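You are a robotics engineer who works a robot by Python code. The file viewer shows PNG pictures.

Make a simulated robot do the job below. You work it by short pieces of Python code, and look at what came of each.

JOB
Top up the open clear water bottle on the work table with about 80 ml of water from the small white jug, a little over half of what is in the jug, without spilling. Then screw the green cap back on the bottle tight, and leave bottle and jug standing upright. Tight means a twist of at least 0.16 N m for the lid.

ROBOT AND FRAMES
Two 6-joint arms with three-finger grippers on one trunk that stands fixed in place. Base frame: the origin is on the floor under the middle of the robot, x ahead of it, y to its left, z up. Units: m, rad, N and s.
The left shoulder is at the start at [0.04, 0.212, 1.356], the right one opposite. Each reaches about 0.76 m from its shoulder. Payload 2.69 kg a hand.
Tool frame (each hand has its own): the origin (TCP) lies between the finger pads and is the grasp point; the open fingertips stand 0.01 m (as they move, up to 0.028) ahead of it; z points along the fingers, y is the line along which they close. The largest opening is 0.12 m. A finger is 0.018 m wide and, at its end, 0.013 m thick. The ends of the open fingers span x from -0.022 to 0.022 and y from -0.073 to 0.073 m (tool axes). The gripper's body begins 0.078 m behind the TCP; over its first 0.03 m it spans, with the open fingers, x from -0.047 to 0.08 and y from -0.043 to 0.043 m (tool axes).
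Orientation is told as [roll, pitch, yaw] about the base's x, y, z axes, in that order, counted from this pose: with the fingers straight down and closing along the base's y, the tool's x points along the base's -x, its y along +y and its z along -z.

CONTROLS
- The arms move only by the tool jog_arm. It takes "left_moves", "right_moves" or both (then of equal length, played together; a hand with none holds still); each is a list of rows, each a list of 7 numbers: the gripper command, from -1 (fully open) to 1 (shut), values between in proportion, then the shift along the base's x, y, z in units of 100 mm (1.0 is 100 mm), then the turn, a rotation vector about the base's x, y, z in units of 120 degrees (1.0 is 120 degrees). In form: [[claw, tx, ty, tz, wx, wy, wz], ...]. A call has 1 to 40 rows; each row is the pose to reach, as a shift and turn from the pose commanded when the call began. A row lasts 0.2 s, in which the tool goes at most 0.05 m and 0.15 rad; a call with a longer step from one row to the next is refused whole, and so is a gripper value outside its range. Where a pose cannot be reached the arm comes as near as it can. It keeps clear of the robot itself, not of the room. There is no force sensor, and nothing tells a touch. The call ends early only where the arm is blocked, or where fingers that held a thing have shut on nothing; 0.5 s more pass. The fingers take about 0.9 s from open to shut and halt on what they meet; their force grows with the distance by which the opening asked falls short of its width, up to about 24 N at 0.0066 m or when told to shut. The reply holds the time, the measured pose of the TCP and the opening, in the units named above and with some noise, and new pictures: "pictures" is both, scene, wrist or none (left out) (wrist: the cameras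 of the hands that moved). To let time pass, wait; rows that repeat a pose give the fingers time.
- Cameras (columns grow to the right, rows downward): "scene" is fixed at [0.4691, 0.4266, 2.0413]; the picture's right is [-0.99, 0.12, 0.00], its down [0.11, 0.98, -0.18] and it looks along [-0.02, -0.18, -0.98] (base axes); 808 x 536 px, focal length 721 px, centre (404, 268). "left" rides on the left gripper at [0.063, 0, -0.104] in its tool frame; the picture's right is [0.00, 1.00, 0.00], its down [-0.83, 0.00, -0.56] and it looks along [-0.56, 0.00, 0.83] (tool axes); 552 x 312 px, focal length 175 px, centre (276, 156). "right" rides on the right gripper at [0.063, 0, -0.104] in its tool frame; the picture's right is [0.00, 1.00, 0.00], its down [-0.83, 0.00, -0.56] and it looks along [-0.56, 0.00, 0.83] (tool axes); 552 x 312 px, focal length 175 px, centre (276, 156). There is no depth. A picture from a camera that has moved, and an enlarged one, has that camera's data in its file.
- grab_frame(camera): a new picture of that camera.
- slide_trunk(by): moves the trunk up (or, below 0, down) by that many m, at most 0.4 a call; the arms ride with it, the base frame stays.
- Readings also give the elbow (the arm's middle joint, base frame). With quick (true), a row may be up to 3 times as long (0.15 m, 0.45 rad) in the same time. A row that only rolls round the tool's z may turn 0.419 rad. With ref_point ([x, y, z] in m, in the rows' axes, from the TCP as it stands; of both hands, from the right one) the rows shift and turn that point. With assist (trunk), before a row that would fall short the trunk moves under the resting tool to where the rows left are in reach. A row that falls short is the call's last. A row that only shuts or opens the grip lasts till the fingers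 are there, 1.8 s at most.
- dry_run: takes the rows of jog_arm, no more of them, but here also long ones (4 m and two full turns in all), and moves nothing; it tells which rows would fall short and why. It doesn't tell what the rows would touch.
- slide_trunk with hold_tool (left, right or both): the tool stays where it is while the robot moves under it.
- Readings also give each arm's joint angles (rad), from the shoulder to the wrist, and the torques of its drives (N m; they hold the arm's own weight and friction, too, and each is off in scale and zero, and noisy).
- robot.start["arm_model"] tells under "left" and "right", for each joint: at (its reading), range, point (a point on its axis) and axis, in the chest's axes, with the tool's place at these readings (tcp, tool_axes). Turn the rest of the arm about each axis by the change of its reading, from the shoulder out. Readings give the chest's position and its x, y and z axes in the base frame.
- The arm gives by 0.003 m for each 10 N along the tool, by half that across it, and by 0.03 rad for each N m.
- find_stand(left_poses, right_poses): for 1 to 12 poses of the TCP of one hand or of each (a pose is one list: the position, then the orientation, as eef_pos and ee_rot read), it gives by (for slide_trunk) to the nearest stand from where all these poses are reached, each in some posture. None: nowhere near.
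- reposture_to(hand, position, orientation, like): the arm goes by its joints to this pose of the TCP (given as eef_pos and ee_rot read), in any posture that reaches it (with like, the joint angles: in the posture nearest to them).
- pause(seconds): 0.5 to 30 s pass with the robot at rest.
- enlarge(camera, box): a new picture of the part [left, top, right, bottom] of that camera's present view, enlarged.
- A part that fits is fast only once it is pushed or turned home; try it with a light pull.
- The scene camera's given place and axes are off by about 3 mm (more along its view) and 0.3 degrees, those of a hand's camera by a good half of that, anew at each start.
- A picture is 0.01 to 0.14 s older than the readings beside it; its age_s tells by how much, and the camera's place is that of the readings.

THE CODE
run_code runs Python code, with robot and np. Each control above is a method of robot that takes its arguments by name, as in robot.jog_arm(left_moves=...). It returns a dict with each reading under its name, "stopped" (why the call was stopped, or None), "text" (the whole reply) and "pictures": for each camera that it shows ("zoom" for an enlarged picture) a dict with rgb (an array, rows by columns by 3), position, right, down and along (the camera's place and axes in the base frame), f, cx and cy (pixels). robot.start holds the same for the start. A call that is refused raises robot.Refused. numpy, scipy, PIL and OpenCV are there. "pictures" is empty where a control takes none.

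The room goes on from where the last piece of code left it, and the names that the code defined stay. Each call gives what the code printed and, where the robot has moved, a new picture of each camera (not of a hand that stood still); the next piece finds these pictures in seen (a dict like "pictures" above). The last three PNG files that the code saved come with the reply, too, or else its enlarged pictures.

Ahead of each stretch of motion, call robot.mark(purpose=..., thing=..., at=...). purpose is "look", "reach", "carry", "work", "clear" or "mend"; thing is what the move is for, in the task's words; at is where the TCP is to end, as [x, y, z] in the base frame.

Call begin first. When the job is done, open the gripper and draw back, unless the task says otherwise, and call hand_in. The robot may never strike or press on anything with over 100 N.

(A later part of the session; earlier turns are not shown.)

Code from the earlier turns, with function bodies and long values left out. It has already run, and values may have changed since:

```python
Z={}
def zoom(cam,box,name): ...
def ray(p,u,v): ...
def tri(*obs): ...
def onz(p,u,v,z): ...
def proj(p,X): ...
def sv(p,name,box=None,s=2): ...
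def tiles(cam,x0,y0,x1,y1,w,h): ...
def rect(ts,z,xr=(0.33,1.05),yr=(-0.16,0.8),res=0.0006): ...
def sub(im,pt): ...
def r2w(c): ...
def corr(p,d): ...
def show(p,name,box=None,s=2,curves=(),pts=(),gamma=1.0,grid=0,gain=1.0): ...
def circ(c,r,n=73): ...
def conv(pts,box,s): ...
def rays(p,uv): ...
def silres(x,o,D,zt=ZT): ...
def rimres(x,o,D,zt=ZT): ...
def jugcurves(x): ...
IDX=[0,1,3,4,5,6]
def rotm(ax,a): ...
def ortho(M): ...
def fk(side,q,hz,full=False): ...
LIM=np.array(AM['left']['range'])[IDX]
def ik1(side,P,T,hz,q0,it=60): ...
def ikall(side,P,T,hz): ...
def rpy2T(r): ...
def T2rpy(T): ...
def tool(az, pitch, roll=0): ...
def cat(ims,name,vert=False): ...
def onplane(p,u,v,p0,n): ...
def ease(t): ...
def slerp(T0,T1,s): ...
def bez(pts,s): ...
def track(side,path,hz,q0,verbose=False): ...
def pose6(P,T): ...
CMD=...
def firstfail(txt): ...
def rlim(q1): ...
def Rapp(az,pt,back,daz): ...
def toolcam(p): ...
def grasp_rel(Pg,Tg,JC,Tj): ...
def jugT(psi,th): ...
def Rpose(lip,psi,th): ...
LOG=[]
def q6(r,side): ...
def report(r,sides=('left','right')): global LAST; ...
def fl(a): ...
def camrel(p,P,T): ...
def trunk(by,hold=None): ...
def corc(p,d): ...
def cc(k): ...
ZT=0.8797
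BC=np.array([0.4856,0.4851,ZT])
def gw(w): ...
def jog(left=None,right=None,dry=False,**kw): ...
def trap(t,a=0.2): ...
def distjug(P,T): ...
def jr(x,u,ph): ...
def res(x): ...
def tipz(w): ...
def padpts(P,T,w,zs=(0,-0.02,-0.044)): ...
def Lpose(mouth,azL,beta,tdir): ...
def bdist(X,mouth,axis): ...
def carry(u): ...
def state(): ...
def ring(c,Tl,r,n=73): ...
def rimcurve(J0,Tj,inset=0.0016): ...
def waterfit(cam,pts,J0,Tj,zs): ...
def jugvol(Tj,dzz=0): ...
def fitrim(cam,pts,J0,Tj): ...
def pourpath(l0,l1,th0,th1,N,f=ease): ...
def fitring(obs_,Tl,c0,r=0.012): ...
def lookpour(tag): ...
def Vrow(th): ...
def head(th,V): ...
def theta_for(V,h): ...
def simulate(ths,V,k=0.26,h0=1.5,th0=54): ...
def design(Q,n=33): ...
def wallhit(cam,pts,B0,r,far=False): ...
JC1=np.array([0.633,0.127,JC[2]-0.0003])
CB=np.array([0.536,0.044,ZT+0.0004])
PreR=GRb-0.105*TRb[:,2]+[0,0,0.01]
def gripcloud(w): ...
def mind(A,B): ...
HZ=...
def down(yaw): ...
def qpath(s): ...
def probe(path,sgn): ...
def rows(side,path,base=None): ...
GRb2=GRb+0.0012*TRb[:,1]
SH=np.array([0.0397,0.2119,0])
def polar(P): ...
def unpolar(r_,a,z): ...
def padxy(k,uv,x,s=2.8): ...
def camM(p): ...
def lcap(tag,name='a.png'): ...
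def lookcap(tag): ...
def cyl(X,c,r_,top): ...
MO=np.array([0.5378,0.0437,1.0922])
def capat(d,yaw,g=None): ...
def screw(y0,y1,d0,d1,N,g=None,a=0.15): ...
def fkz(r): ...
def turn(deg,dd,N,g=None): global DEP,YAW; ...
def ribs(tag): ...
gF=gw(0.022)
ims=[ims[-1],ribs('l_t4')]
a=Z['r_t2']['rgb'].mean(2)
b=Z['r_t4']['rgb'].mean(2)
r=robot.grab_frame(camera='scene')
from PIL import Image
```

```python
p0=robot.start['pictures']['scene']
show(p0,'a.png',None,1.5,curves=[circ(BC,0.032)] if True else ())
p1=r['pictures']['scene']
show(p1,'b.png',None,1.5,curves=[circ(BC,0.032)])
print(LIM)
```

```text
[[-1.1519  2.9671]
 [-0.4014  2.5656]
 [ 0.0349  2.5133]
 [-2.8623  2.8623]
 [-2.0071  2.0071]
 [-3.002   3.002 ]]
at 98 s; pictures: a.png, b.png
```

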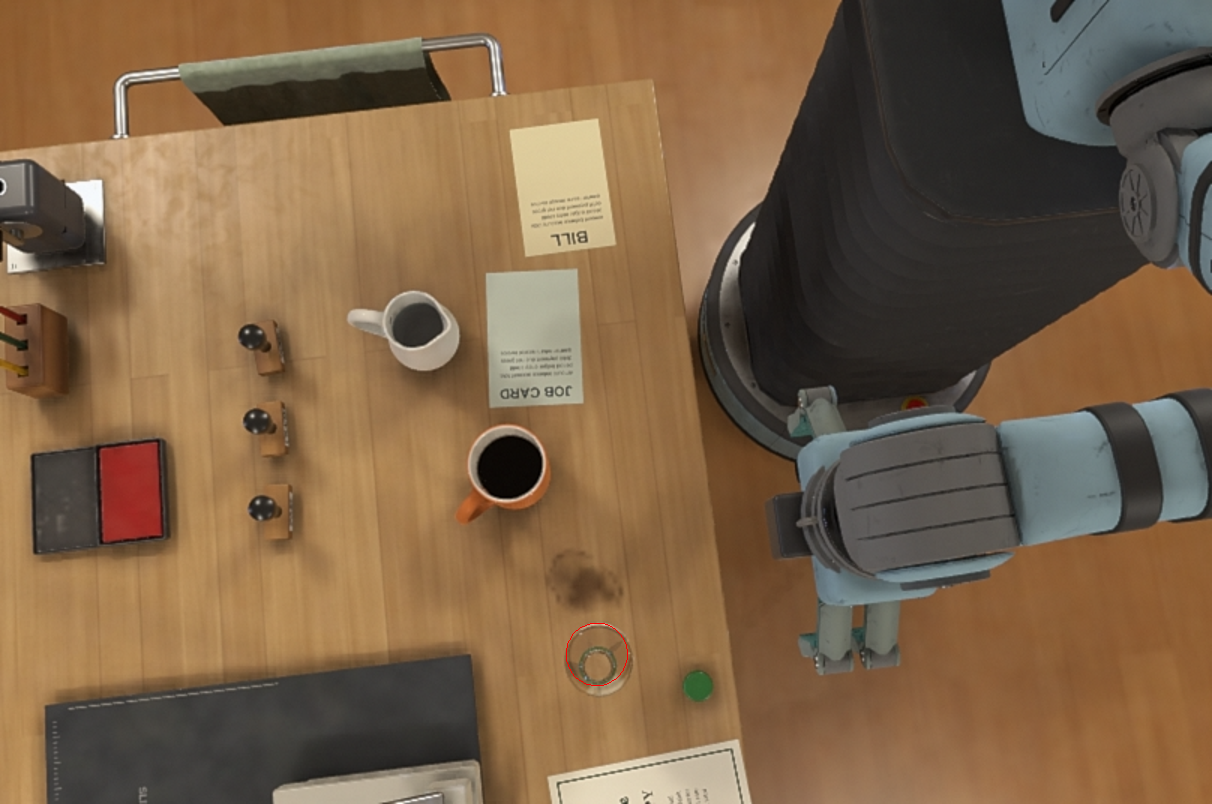

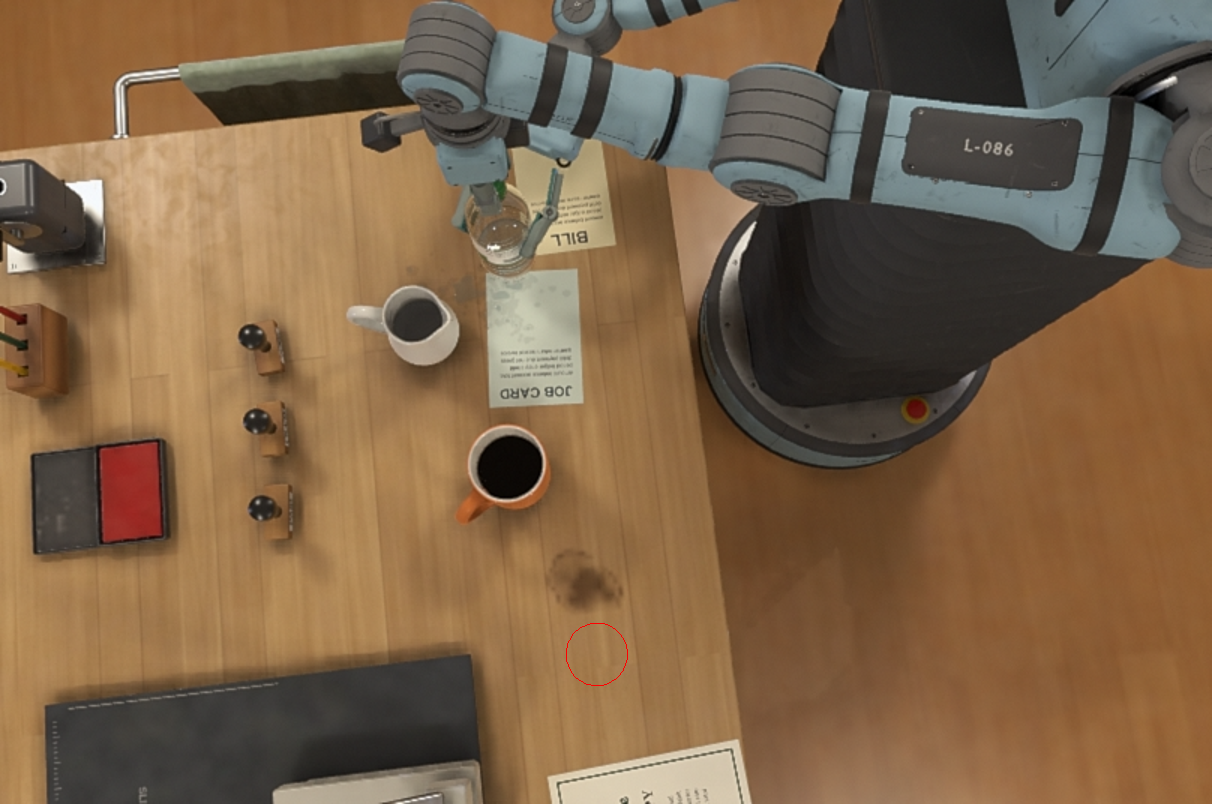

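```python
P0,T0,g0=CMD['left']
r0,a0,z0=polar(P0)
PE=np.array([BC[0],BC[1],1.1130]); r1,a1,z1=polar(PE)
print(r0,np.degrees(a0),r1,np.degrees(a1))
qL=q6(LAST,'left');print(qL)
# what lean is needed at height?
for z in (1.16,1.2,1.23,1.25):
  for rr in (0.49,0.51,0.525):
    out=[]
    for lean in (0,4,8,12,16):
        P=unpolar(rr,a0,z); ax=np.array([np.sin(a0),-np.cos(a0),0])
        T=rotm(ax,np.radians(lean))@T0
        q,e=ik1('left',P,T,HZ,qL)
        out.append('%d: e%.4f q2 %.2f q3 %.2f q5 %.2f'%(lean,e,q[1],q[2],q[4]))
    print(z,rr,' | '.join(out))
print((rotm(np.array([np.sin(a0),-np.cos(a0),0]),0.2)@T0)[:,2])
```

```text
0.5251629937457511 -18.64540386188263 0.5229388587588418 31.495527875144408
[ 1.246 -0.337  0.55  -0.106 -1.817 -2.845]
1.16 0.49 0: e0.0500 q2 -0.37 q3 1.04 q5 -2.01 | 4: e0.0507 q2 -0.38 q3 1.18 q5 -2.01 | 8: e0.0477 q2 -0.39 q3 1.30 q5 -2.01 | 12: e0.0417 q2 -0.40 q3 1.40 q5 -2.01 | 16: e0.0356 q2 -0.40 q3 1.50 q5 -2.01
1.16 0.51 0: e0.0133 q2 -0.35 q3 0.82 q5 -2.01 | 4: e0.0199 q2 -0.36 q3 0.99 q5 -2.01 | 8: e0.0207 q2 -0.37 q3 1.13 q5 -2.01 | 12: e0.0176 q2 -0.39 q3 1.26 q5 -2.01 | 16: e0.0113 q2 -0.40 q3 1.36 q5 -2.01
1.16 0.525 0: e0.0000 q2 -0.34 q3 0.59 q5 -1.93 | 4: e0.0000 q2 -0.35 q3 0.83 q5 -1.98 | 8: e0.0000 q2 -0.36 q3 1.00 q5 -2.00 | 12: e0.0000 q2 -0.37 q3 1.14 q5 -2.00 | 16: e0.0000 q2 -0.39 q3 1.26 q5 -1.99
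1.2 0.49 0: e0.0727 q2 -0.36 q3 1.01 q5 -2.01 | 4: e0.0758 q2 -0.37 q3 1.16 q5 -2.01 | 8: e0.0747 q2 -0.39 q3 1.28 q5 -2.01 | 12: e0.0702 q2 -0.40 q3 1.39 q5 -2.01 | 16: e0.0638 q2 -0.40 q3 1.49 q5 -2.01
1.2 0.51 0: e0.0316 q2 -0.35 q3 0.79 q5 -2.01 | 4: e0.0410 q2 -0.36 q3 0.97 q5 -2.01 | 8: e0.0440 q2 -0.37 q3 1.11 q5 -2.01 | 12: e0.0426 q2 -0.38 q3 1.24 q5 -2.01 | 16: e0.0378 q2 -0.40 q3 1.35 q5 -2.01
1.2 0.525 0: e0.0000 q2 -0.33 q3 0.54 q5 -1.97 | 4: e0.0110 q2 -0.35 q3 0.79 q5 -2.01 | 8: e0.0190 q2 -0.36 q3 0.97 q5 -2.01 | 12: e0.0207 q2 -0.37 q3 1.11 q5 -2.01 | 16: e0.0183 q2 -0.38 q3 1.24 q5 -2.01
1.23 0.49 0: e0.0853 q2 -0.35 q3 0.97 q5 -2.01 | 4: e0.0909 q2 -0.37 q3 1.12 q5 -2.01 | 8: e0.0920 q2 -0.38 q3 1.25 q5 -2.01 | 12: e0.0894 q2 -0.39 q3 1.36 q5 -2.01 | 16: e0.0838 q2 -0.40 q3 1.47 q5 -2.01
1.23 0.51 0: e0.0399 q2 -0.34 q3 0.73 q5 -2.01 | 4: e0.0527 q2 -0.35 q3 0.92 q5 -2.01 | 8: e0.0580 q2 -0.36 q3 1.08 q5 -2.01 | 12: e0.0586 q2 -0.38 q3 1.21 q5 -2.01 | 16: e0.0554 q2 -0.39 q3 1.32 q5 -2.01
1.23 0.525 0: e0.0000 q2 -0.33 q3 0.43 q5 -1.97 | 4: e0.0194 q2 -0.34 q3 0.74 q5 -2.01 | 8: e0.0306 q2 -0.35 q3 0.93 q5 -2.01 | 12: e0.0345 q2 -0.36 q3 1.08 q5 -2.01 | 16: e0.0338 q2 -0.38 q3 1.21 q5 -2.01
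1.25 0.49 0: e0.0909 q2 -0.35 q3 0.93 q5 -2.01 | 4: e0.0987 q2 -0.36 q3 1.08 q5 -2.01 | 8: e0.1016 q2 -0.37 q3 1.22 q5 -2.01 | 12: e0.1005 q2 -0.38 q3 1.34 q5 -2.01 | 16: e0.0961 q2 -0.40 q3 1.45 q5 -2.01
1.25 0.51 0: e0.0417 q2 -0.33 q3 0.67 q5 -2.01 | 4: e0.0578 q2 -0.34 q3 0.88 q5 -2.01 | 8: e0.0652 q2 -0.36 q3 1.04 q5 -2.01 | 12: e0.0674 q2 -0.37 q3 1.18 q5 -2.01 | 16: e0.0656 q2 -0.38 q3 1.30 q5 -2.01
1.25 0.525 0: e0.0003 q2 -0.32 q3 0.21 q5 -1.88 | 4: e0.0216 q2 -0.33 q3 0.68 q5 -2.01 | 8: e0.0359 q2 -0.35 q3 0.89 q5 -2.01 | 12: e0.0418 q2 -0.36 q3 1.05 q5 -2.01 | 16: e0.0425 q2 -0.37 q3 1.18 q5 -2.01
[ 0.1882 -0.0635 -0.9801]
at 98 s; pictures: none, as the robot has not moved
```

```python
LW=0.23
pts_=fk('left',qL,HZ,True); print('wrist to tcp',np.linalg.norm(pts_[0]-pts_[2][4]))
LW=np.linalg.norm(pts_[0]-pts_[2][4])
ZE=1.1110; ZH=1.237
def carry(s):
    up=ease(s/0.36); dn=ease((s-0.62)/0.38); h=up-dn
    u=float(ease((s-0.14)/0.76))
    a=a0+(a1-a0)*u; lean=np.radians(4.5)*h
    rr=r0+(r1-r0)*u-0.002*h+LW*np.sin(lean)
    z=z0+(ZH-z0)*up+(ZE-ZH)*dn
    T=rotm(np.array([np.sin(a),-np.cos(a),0]),lean)@down(-180+60*u)
    return unpolar(rr,a,z),T
bot=np.array([[0.032*np.cos(t),0.032*np.sin(t),zz] for t in np.linspace(0,2*np.pi,24) for zz in (0.232,0.2,0.17,0.14,0.11)])
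dj=[];dm=[];dh=[]
for s in np.linspace(0,1,201):
    P,T=carry(s);X=bot@T.T+P
    dj.append(cyl(X,np.array(JC1[:2]),0.043,0.983));dm.append(cyl(X,np.array([0.553,0.289]),0.044,0.978));dh.append(cyl(X,np.array([0.595,0.335]),0.02,0.978))
print('jug',min(dj),np.argmin(dj)/200,'mug',min(dm),np.argmin(dm)/200,'handle',min(dh))
N=26
pathL=[(*carry(i/N),g0) for i in range(1,N+1)]
jog(left=pathL,dry=True)
Q,E=track('left',[x[:2] for x in pathL],HZ,qL);print(Q.round(2)[::2])
PR,TR,gR=CMD['right']
pathR=[(PR,TR,gw(0.095))]+[(PR+(PreR-PR)*ease(i/6),TR,gw(0.095)) for i in range(1,7)]
jog(right=pathR,dry=True)
print([round(float(bdist(gripcloud(0.095)@T.T+P,MO,np.array([0,0,1.])).min()),4) for P,T,g in pathR])
```

```text
wrist to tcp 0.22040123056214397
jug 0.007114996210566606 0.275 mug 0.025204487510765983 0.515 handle 0.02690608182393077
left 26 rows, max step 0.036 m 0.079 rad ikerr 0.0000 dq [0.06 0.07 0.04 0.04 0.03 0.02] qend [ 1.17  0.57  0.62  0.22 -1.84 -2.57] body margin 0.062 min z 1.091
every row is in reach
[[ 1.24 -0.34  0.58 -0.11 -1.84 -2.85]
 [ 1.28 -0.34  0.61 -0.1  -1.88 -2.85]
 [ 1.36 -0.32  0.59 -0.07 -1.92 -2.84]
 [ 1.47 -0.26  0.53 -0.03 -1.93 -2.81]
 [ 1.53 -0.17  0.47 -0.01 -1.92 -2.79]
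 [ 1.53 -0.05  0.47 -0.   -1.93 -2.76]
 [ 1.53  0.08  0.48  0.   -1.93 -2.74]
 [ 1.52  0.21  0.49  0.01 -1.94 -2.71]
 [ 1.51  0.34  0.51  0.02 -1.94 -2.68]
 [ 1.42  0.45  0.58  0.07 -1.95 -2.64]
 [ 1.31  0.54  0.64  0.14 -1.94 -2.6 ]
 [ 1.22  0.58  0.64  0.2  -1.89 -2.58]
 [ 1.17  0.57  0.62  0.22 -1.85 -2.57]]
right 7 rows, max step 0.026 m 0.000 rad ikerr 0.0000 dq [0.07 0.05 0.15 0.04 0.04 0.09] qend [ 0.23  0.07  1.32  1.41 -1.07  1.67] body margin 0.094 min z 0.949
every row is in reach
[0.0154, 0.0155, 0.017, 0.0277, 0.0455, 0.0619, 0.0688]
at 98 s; pictures: scene
```

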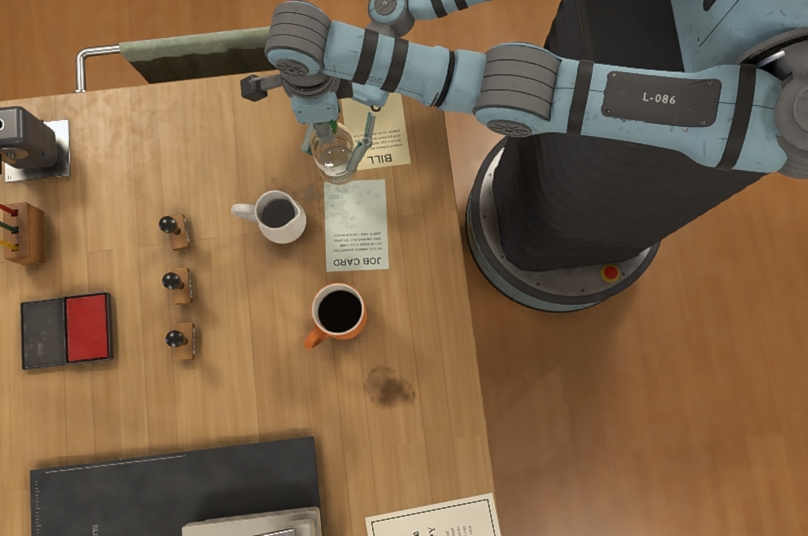

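```python
def carry(s):
    up=ease(s/0.33); dn=ease((s-0.65)/0.35); h=(up-dn)**2
    u=float(ease((s-0.2)/0.71))
    a=a0+(a1-a0)*u; lean=np.radians(4.0)*h
    rr=r0+(r1-r0)*u-0.002*h+LW*np.sin(lean)
    z=z0+(ZH-z0)*up+(ZE-ZH)*dn
    T=rotm(np.array([np.sin(a),-np.cos(a),0]),lean)@down(-180+60*u)
    return unpolar(rr,a,z),T
dj=[];dm=[];dh=[]
for s in np.linspace(0,1,201):
    P,T=carry(s);X=bot@T.T+P
    dj.append(cyl(X,np.array(JC1[:2]),0.043,0.983));dm.append(cyl(X,np.array([0.553,0.289]),0.044,0.978));dh.append(cyl(X,np.array([0.595,0.335]),0.02,0.978))
print('jug',min(dj),np.argmin(dj)/200,'mug',min(dm),np.argmin(dm)/200,'handle',min(dh))
robot.mark(purpose='clear',thing='water bottle',at=fl(PreR))
r=jog(right=pathR)
report(r,['left'])
zl=zoom('left',[176,60,376,260],'lhold');show(zl,'a.png',None,1)
zr=robot.grab_frame(camera='right')['pictures']['right'];show(zr,'b.png',None,2)
```

```text
jug 0.022637141366867206 0.445 mug 0.025332933198835006 0.55 handle 0.02711783636255196
t 100.8 stopped None chest [0.0003, -0.0003, 1.3643]
right pos [ 0.4808 -0.0517  1.0123] err [0.0001 0.     0.0017] rot err [-0.0008  0.0014  0.0013] w 0.0947 
   q [ 0.234  0.07   1.337  1.398 -1.077  1.688] tq [ 9.13 -0.34  5.99  1.17  0.21 -0.06]
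t 100.8 stopped None chest [0.0003, -0.0003, 1.3643]
left pos [0.5391 0.0441 1.1131] err [ 0.0018  0.0001 -0.0005] rot err [-0.001   0.005  -0.0106] w 0.0306 
   q [ 1.246 -0.337  0.553 -0.108 -1.82  -2.857] tq [16.72 -2.58  4.38  0.05  0.05 -0.03]
at 101 s; pictures: scene, right, a.png, b.png
```

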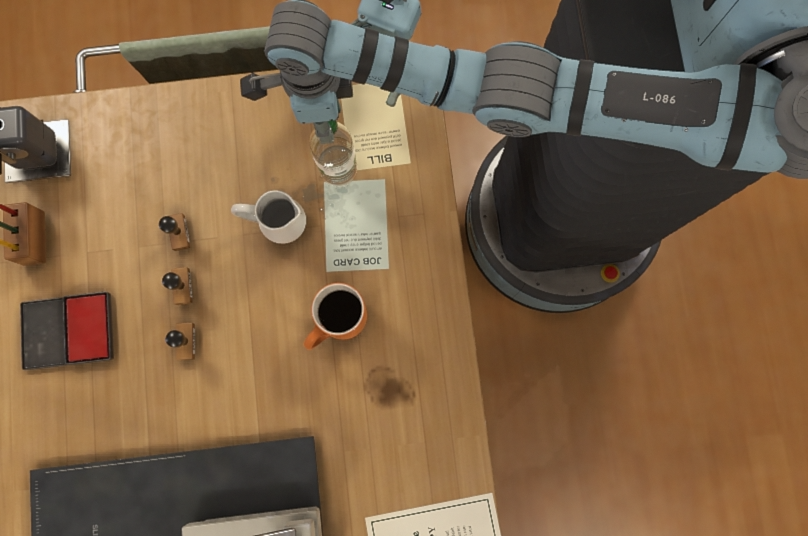

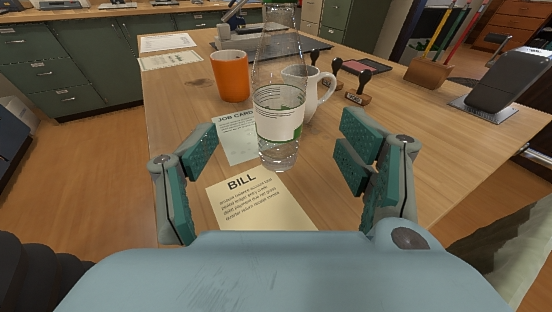

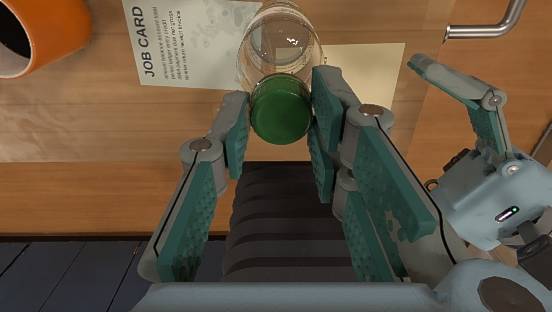

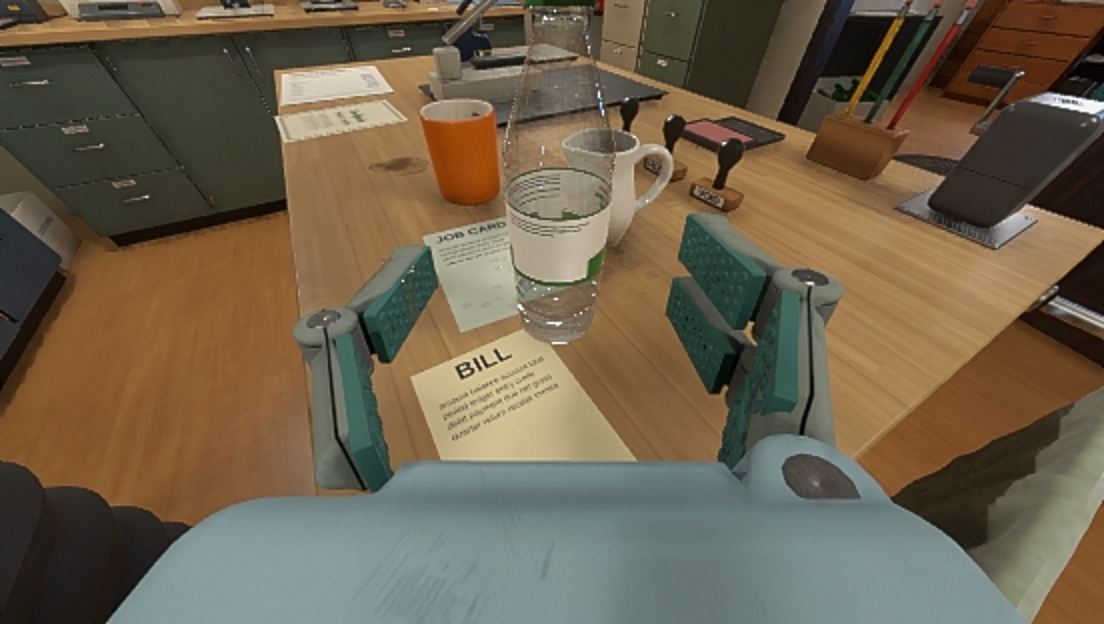

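```python
Pn=np.array(LAST['left_eef_pos'])
z=zoom('scene',[285,100,385,200],'sh1')
cs=[circ([0.5385,0.044,0.8815],0.032),circ([0.5385,0.044,0.9135],0.032),circ([0.5385,0.044,1.082],0.016)]
show(z,'a.png',None,1.3,curves=cs)
z=zoom('right',[200,0,360,180],'rh1');show(z,'b.png',None,2.4,curves=cs)
z=zoom('left',[236,90,326,170],'lh1');show(z,'c.png',None,2)
for l,c in LOG[-8:]: print(l['time'],np.round(l['left_eef_pos'],4),l['left_gripper_width'],np.array(l['left_joint torques'])[IDX])
```

```text
92.8 [0.5383 0.0454 1.1111] 0.0306 [14.63 -2.57  3.68 -0.01 -0.05 -0.15]
94.0 [0.5372 0.0442 1.111 ] 0.0306 [16.09 -2.61  4.08  0.19 -0.05 -0.08]
94.9 [0.5374 0.0442 1.111 ] 0.0306 [15.61 -2.35  4.3   0.11  0.11 -0.06]
95.7 [0.5371 0.0441 1.1109] 0.0306 [15.41 -2.04  4.31  0.16 -0.14 -0.35]
96.7 [0.5368 0.0444 1.111 ] 0.0306 [15.87 -2.94  4.06  0.2  -0.13 -0.34]
97.9 [0.5367 0.0437 1.1112] 0.0306 [18.21 -1.78  5.51 -0.09 -0.17 -0.45]
100.8 [0.5391 0.0441 1.1131] 0.0306 [16.72 -2.58  4.38  0.05  0.05 -0.03]
100.8 [0.5391 0.0441 1.1131] 0.0306 [16.72 -2.58  4.38  0.05  0.05 -0.03]
at 101 s; pictures: a.png, b.png, c.png
```

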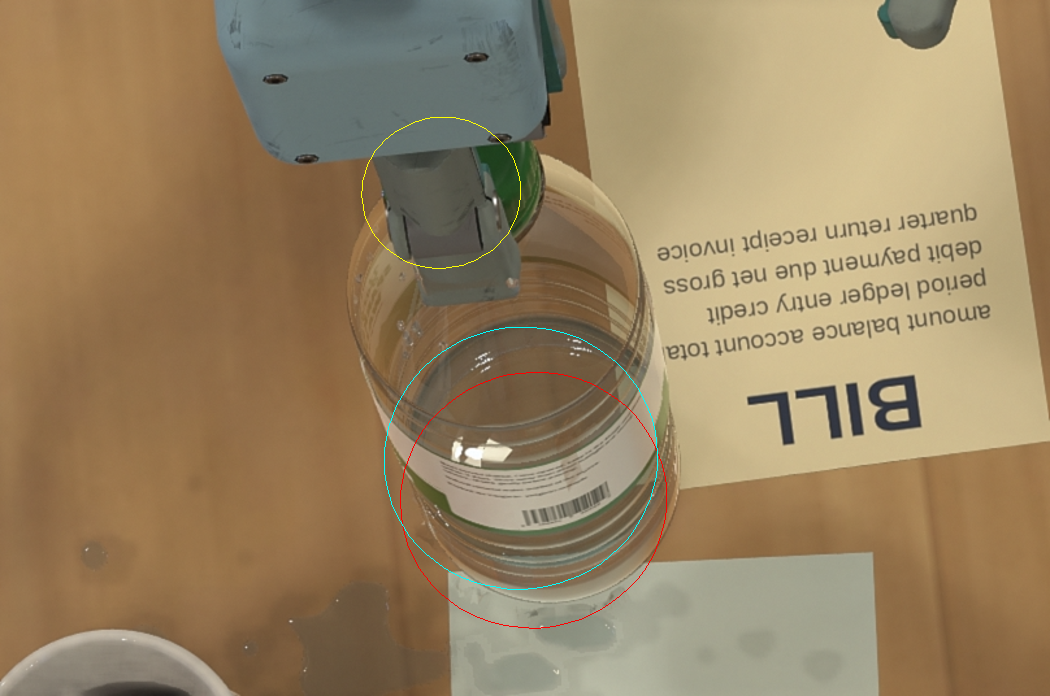

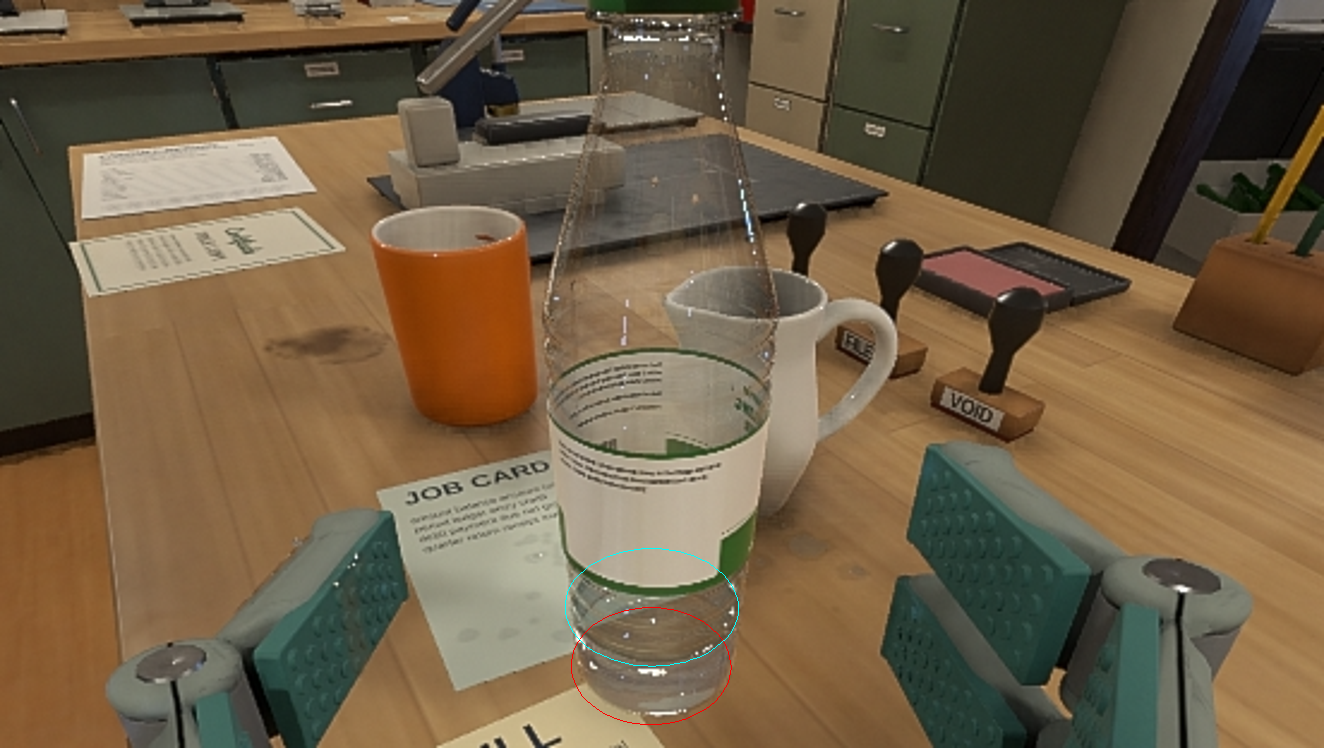

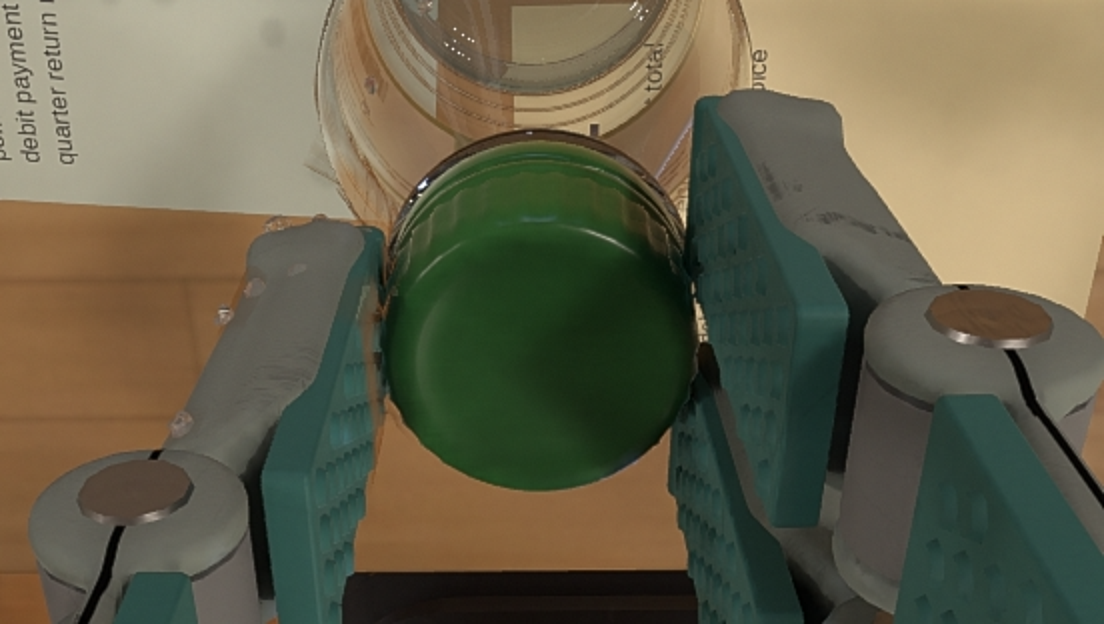

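```python
ZE=1.1097
N=28
pathL=[(*carry(i/N),g0) for i in range(1,N+1)]
ok=jog(left=pathL,dry=True)
print([round(p[0][2],4) for p in pathL[-6:]])
if ok:
    robot.mark(purpose='carry',thing='water bottle',at=fl(pathL[-1][0]))
    r=jog(left=pathL)
    z=zoom('left',[176,60,376,200],'lh2');show(z,'a.png',None,2)
    uv=proj(robot.grab_frame(camera='right')['pictures']['right'],np.array([[BC[0],BC[1],0.99]]))[0];print(uv)
    z=zoom('right',[int(uv[0]-50),0,int(uv[0]+50),100],'rh2');show(z,'b.png',None,2.4)
```

```text
left 28 rows, max step 0.035 m 0.079 rad ikerr 0.0000 dq [0.06 0.07 0.04 0.04 0.03 0.02] qend [ 1.17  0.57  0.62  0.22 -1.84 -2.57] body margin 0.062 min z 1.090
every row is in reach
[np.float64(1.1753), np.float64(1.156), np.float64(1.1382), np.float64(1.1234), np.float64(1.1134), np.float64(1.1097)]
t 106.8 stopped None chest [-0.0006, -0.0008, 1.3643]
left pos [0.4864 0.4844 1.1109] err [ 0.0008 -0.0007  0.0012] rot err [ 0.0006 -0.005  -0.0076] w 0.0306 
   q [ 1.166  0.572  0.623  0.222 -1.838 -2.576] tq [12.64  2.64  3.88  0.11 -0.03  0.01]
[176.8547  32.5542]
at 107 s; pictures: scene, left, a.png, b.png
```

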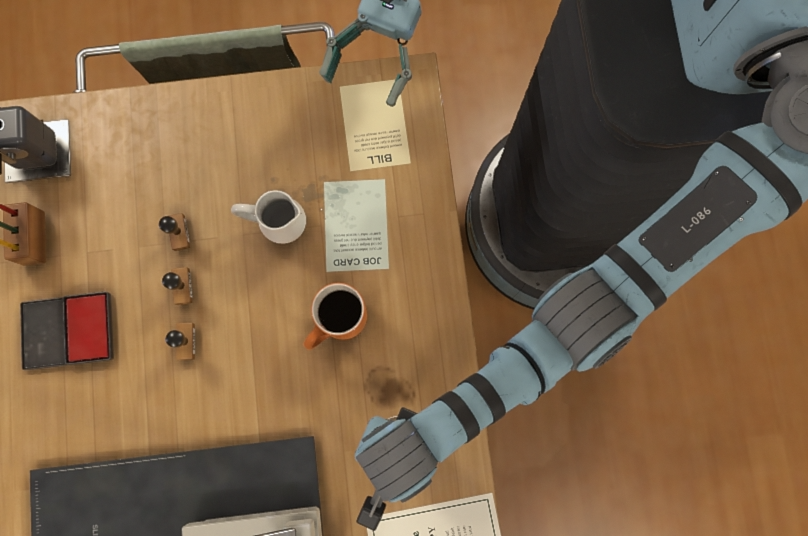

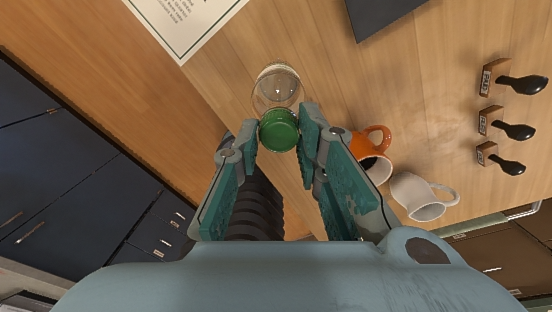

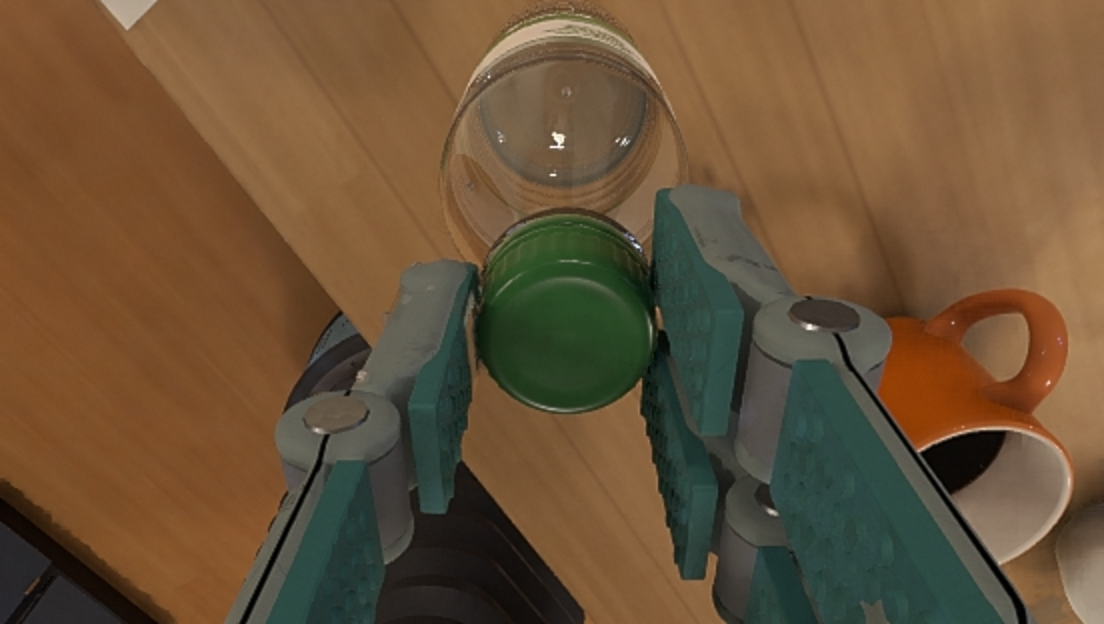

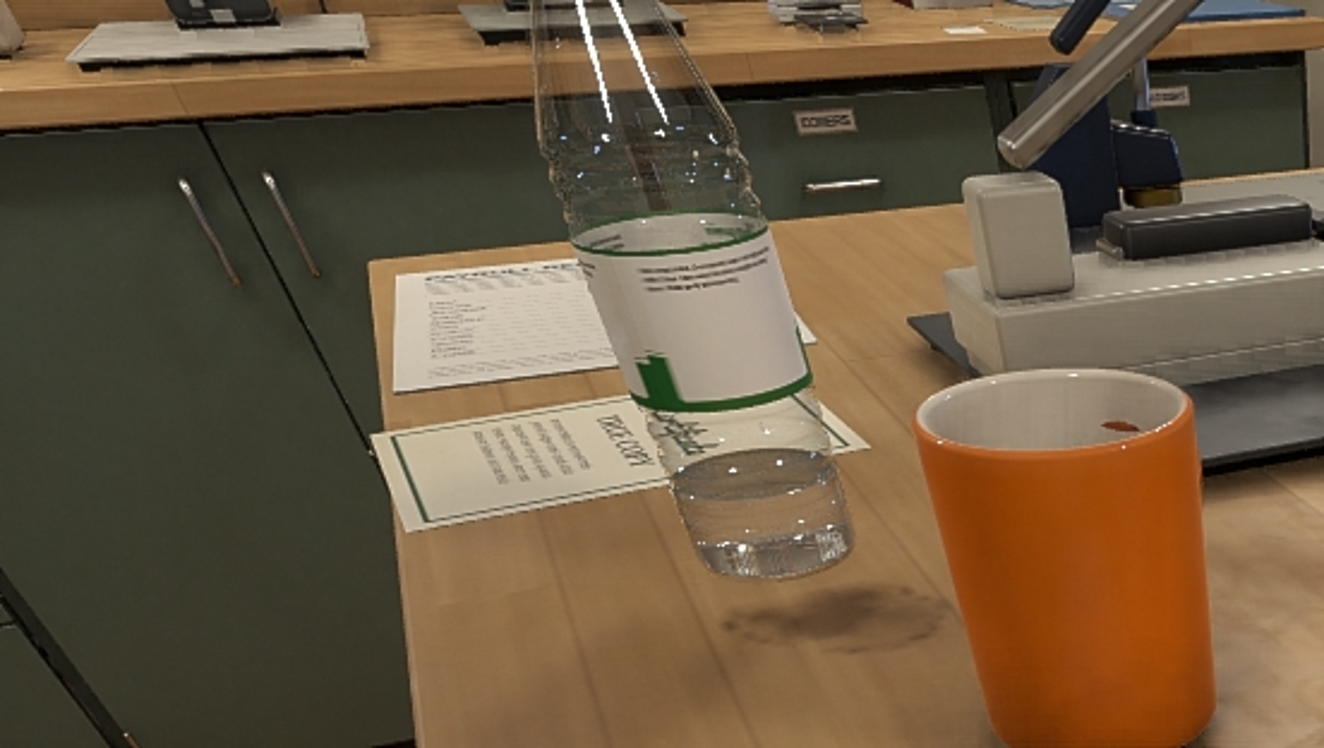

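```python
P0,T0,g0=CMD['left']
rA,aA,zA=polar(P0);gO=gw(0.07)
def back(s):
    u=float(ease((s-0.25)/0.75))
    return unpolar(rA+0.002*s,aA+np.radians(18)*u,zA+0.08*ease(s/0.6)),down(-120+18*u),gO
pathL=[(P0,T0,gO)]+[back(i/10) for i in range(1,11)]
top=np.array([P0[0],P0[1],1.096])
print([round(cyl(gripcloud(0.07)@T.T+P,P0[:2],0.017,1.097),3) for P,T,g in pathL])
ok=jog(left=pathL,dry=True)
if ok:
    robot.mark(purpose='clear',thing='water bottle',at=fl(pathL[-1][0]))
    r=jog(left=pathL)
    z=zoom('scene',[350,390,450,490],'sf1');show(z,'a.png',None,1.3,curves=[circ(BC,0.032)])
    z=zoom('right',[140,0,330,130],'rf1');show(z,'b.png',None,2.4)
    z=zoom('scene',[220,150,400,290],'sf2');show(z,'c.png',None,1.5)
```

```text
[0.018, 0.018, 0.02, 0.033, 0.048, 0.062, 0.068, 0.077, 0.094, 0.11, 0.116]
left 11 rows, max step 0.033 m 0.062 rad ikerr 0.0000 dq [0.05 0.07 0.02 0.02 0.04 0.01] qend [ 1.31  0.9   0.56  0.22 -1.96 -2.58] body margin 0.964 min z 1.090
every row is in reach
t 109.9 stopped None chest [0.0, -0.0001, 1.3643]
left pos [0.3813 0.6122 1.1884] err [ 0.0006  0.0012 -0.0013] rot err [-0.0102  0.0001 -0.0028] w 0.0699 
   q [ 1.33   0.899  0.531  0.209 -1.948 -2.59 ] tq [10.41  2.93  4.56 -0.07  0.04 -0.05]
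at 110 s; pictures: scene, left, a.png, b.png, c.png
```

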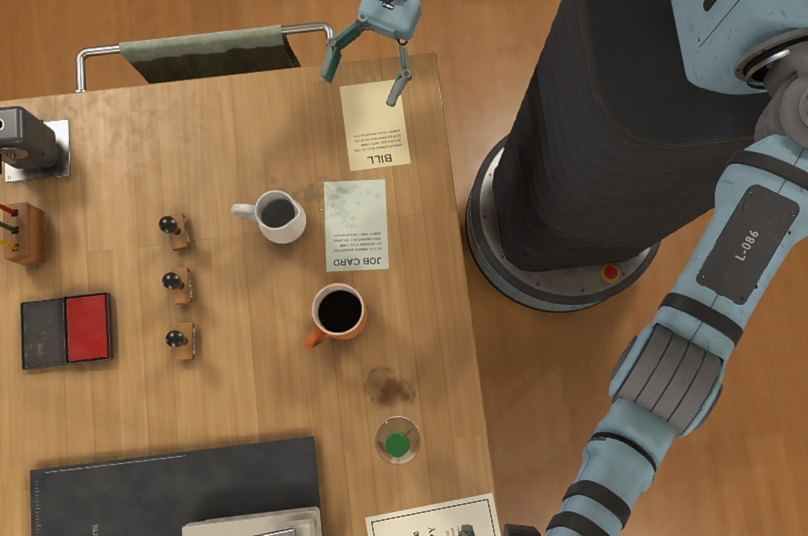

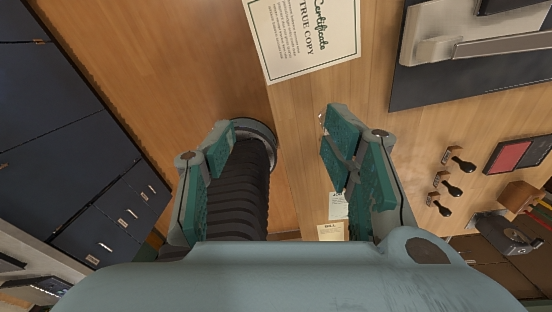

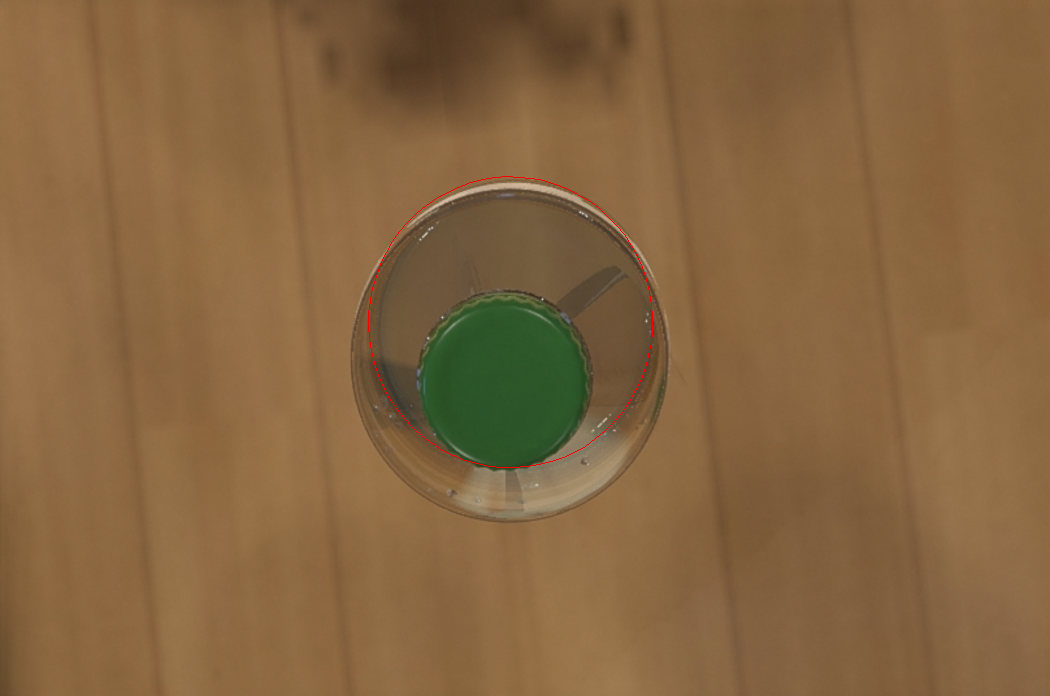

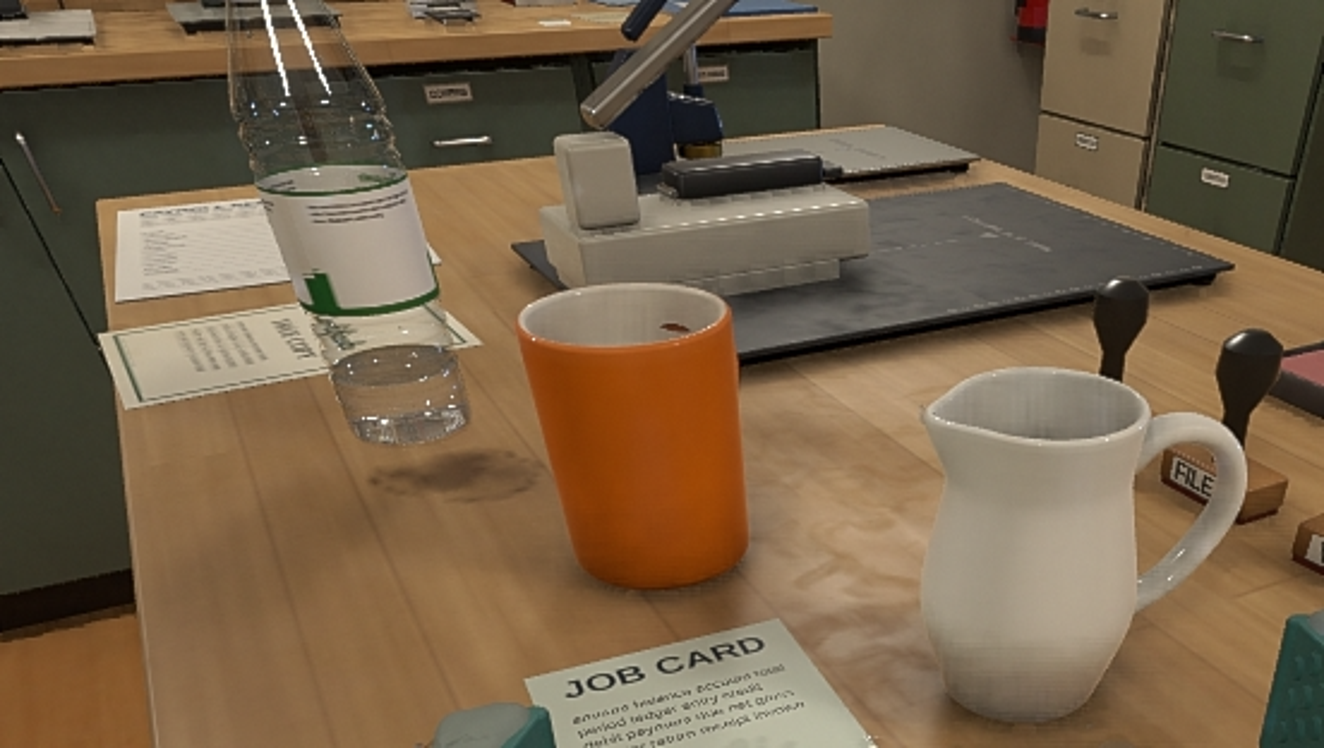

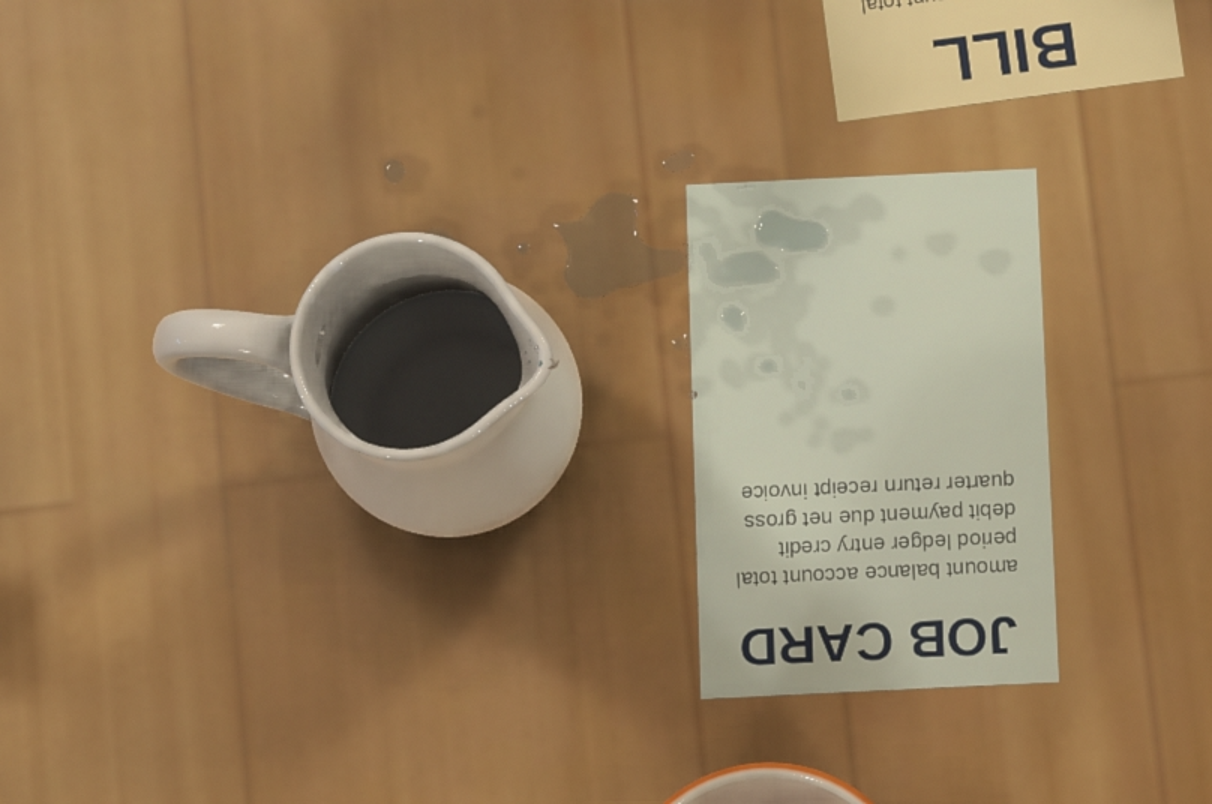

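Request:
hand_in()

```text
Handed in.
```

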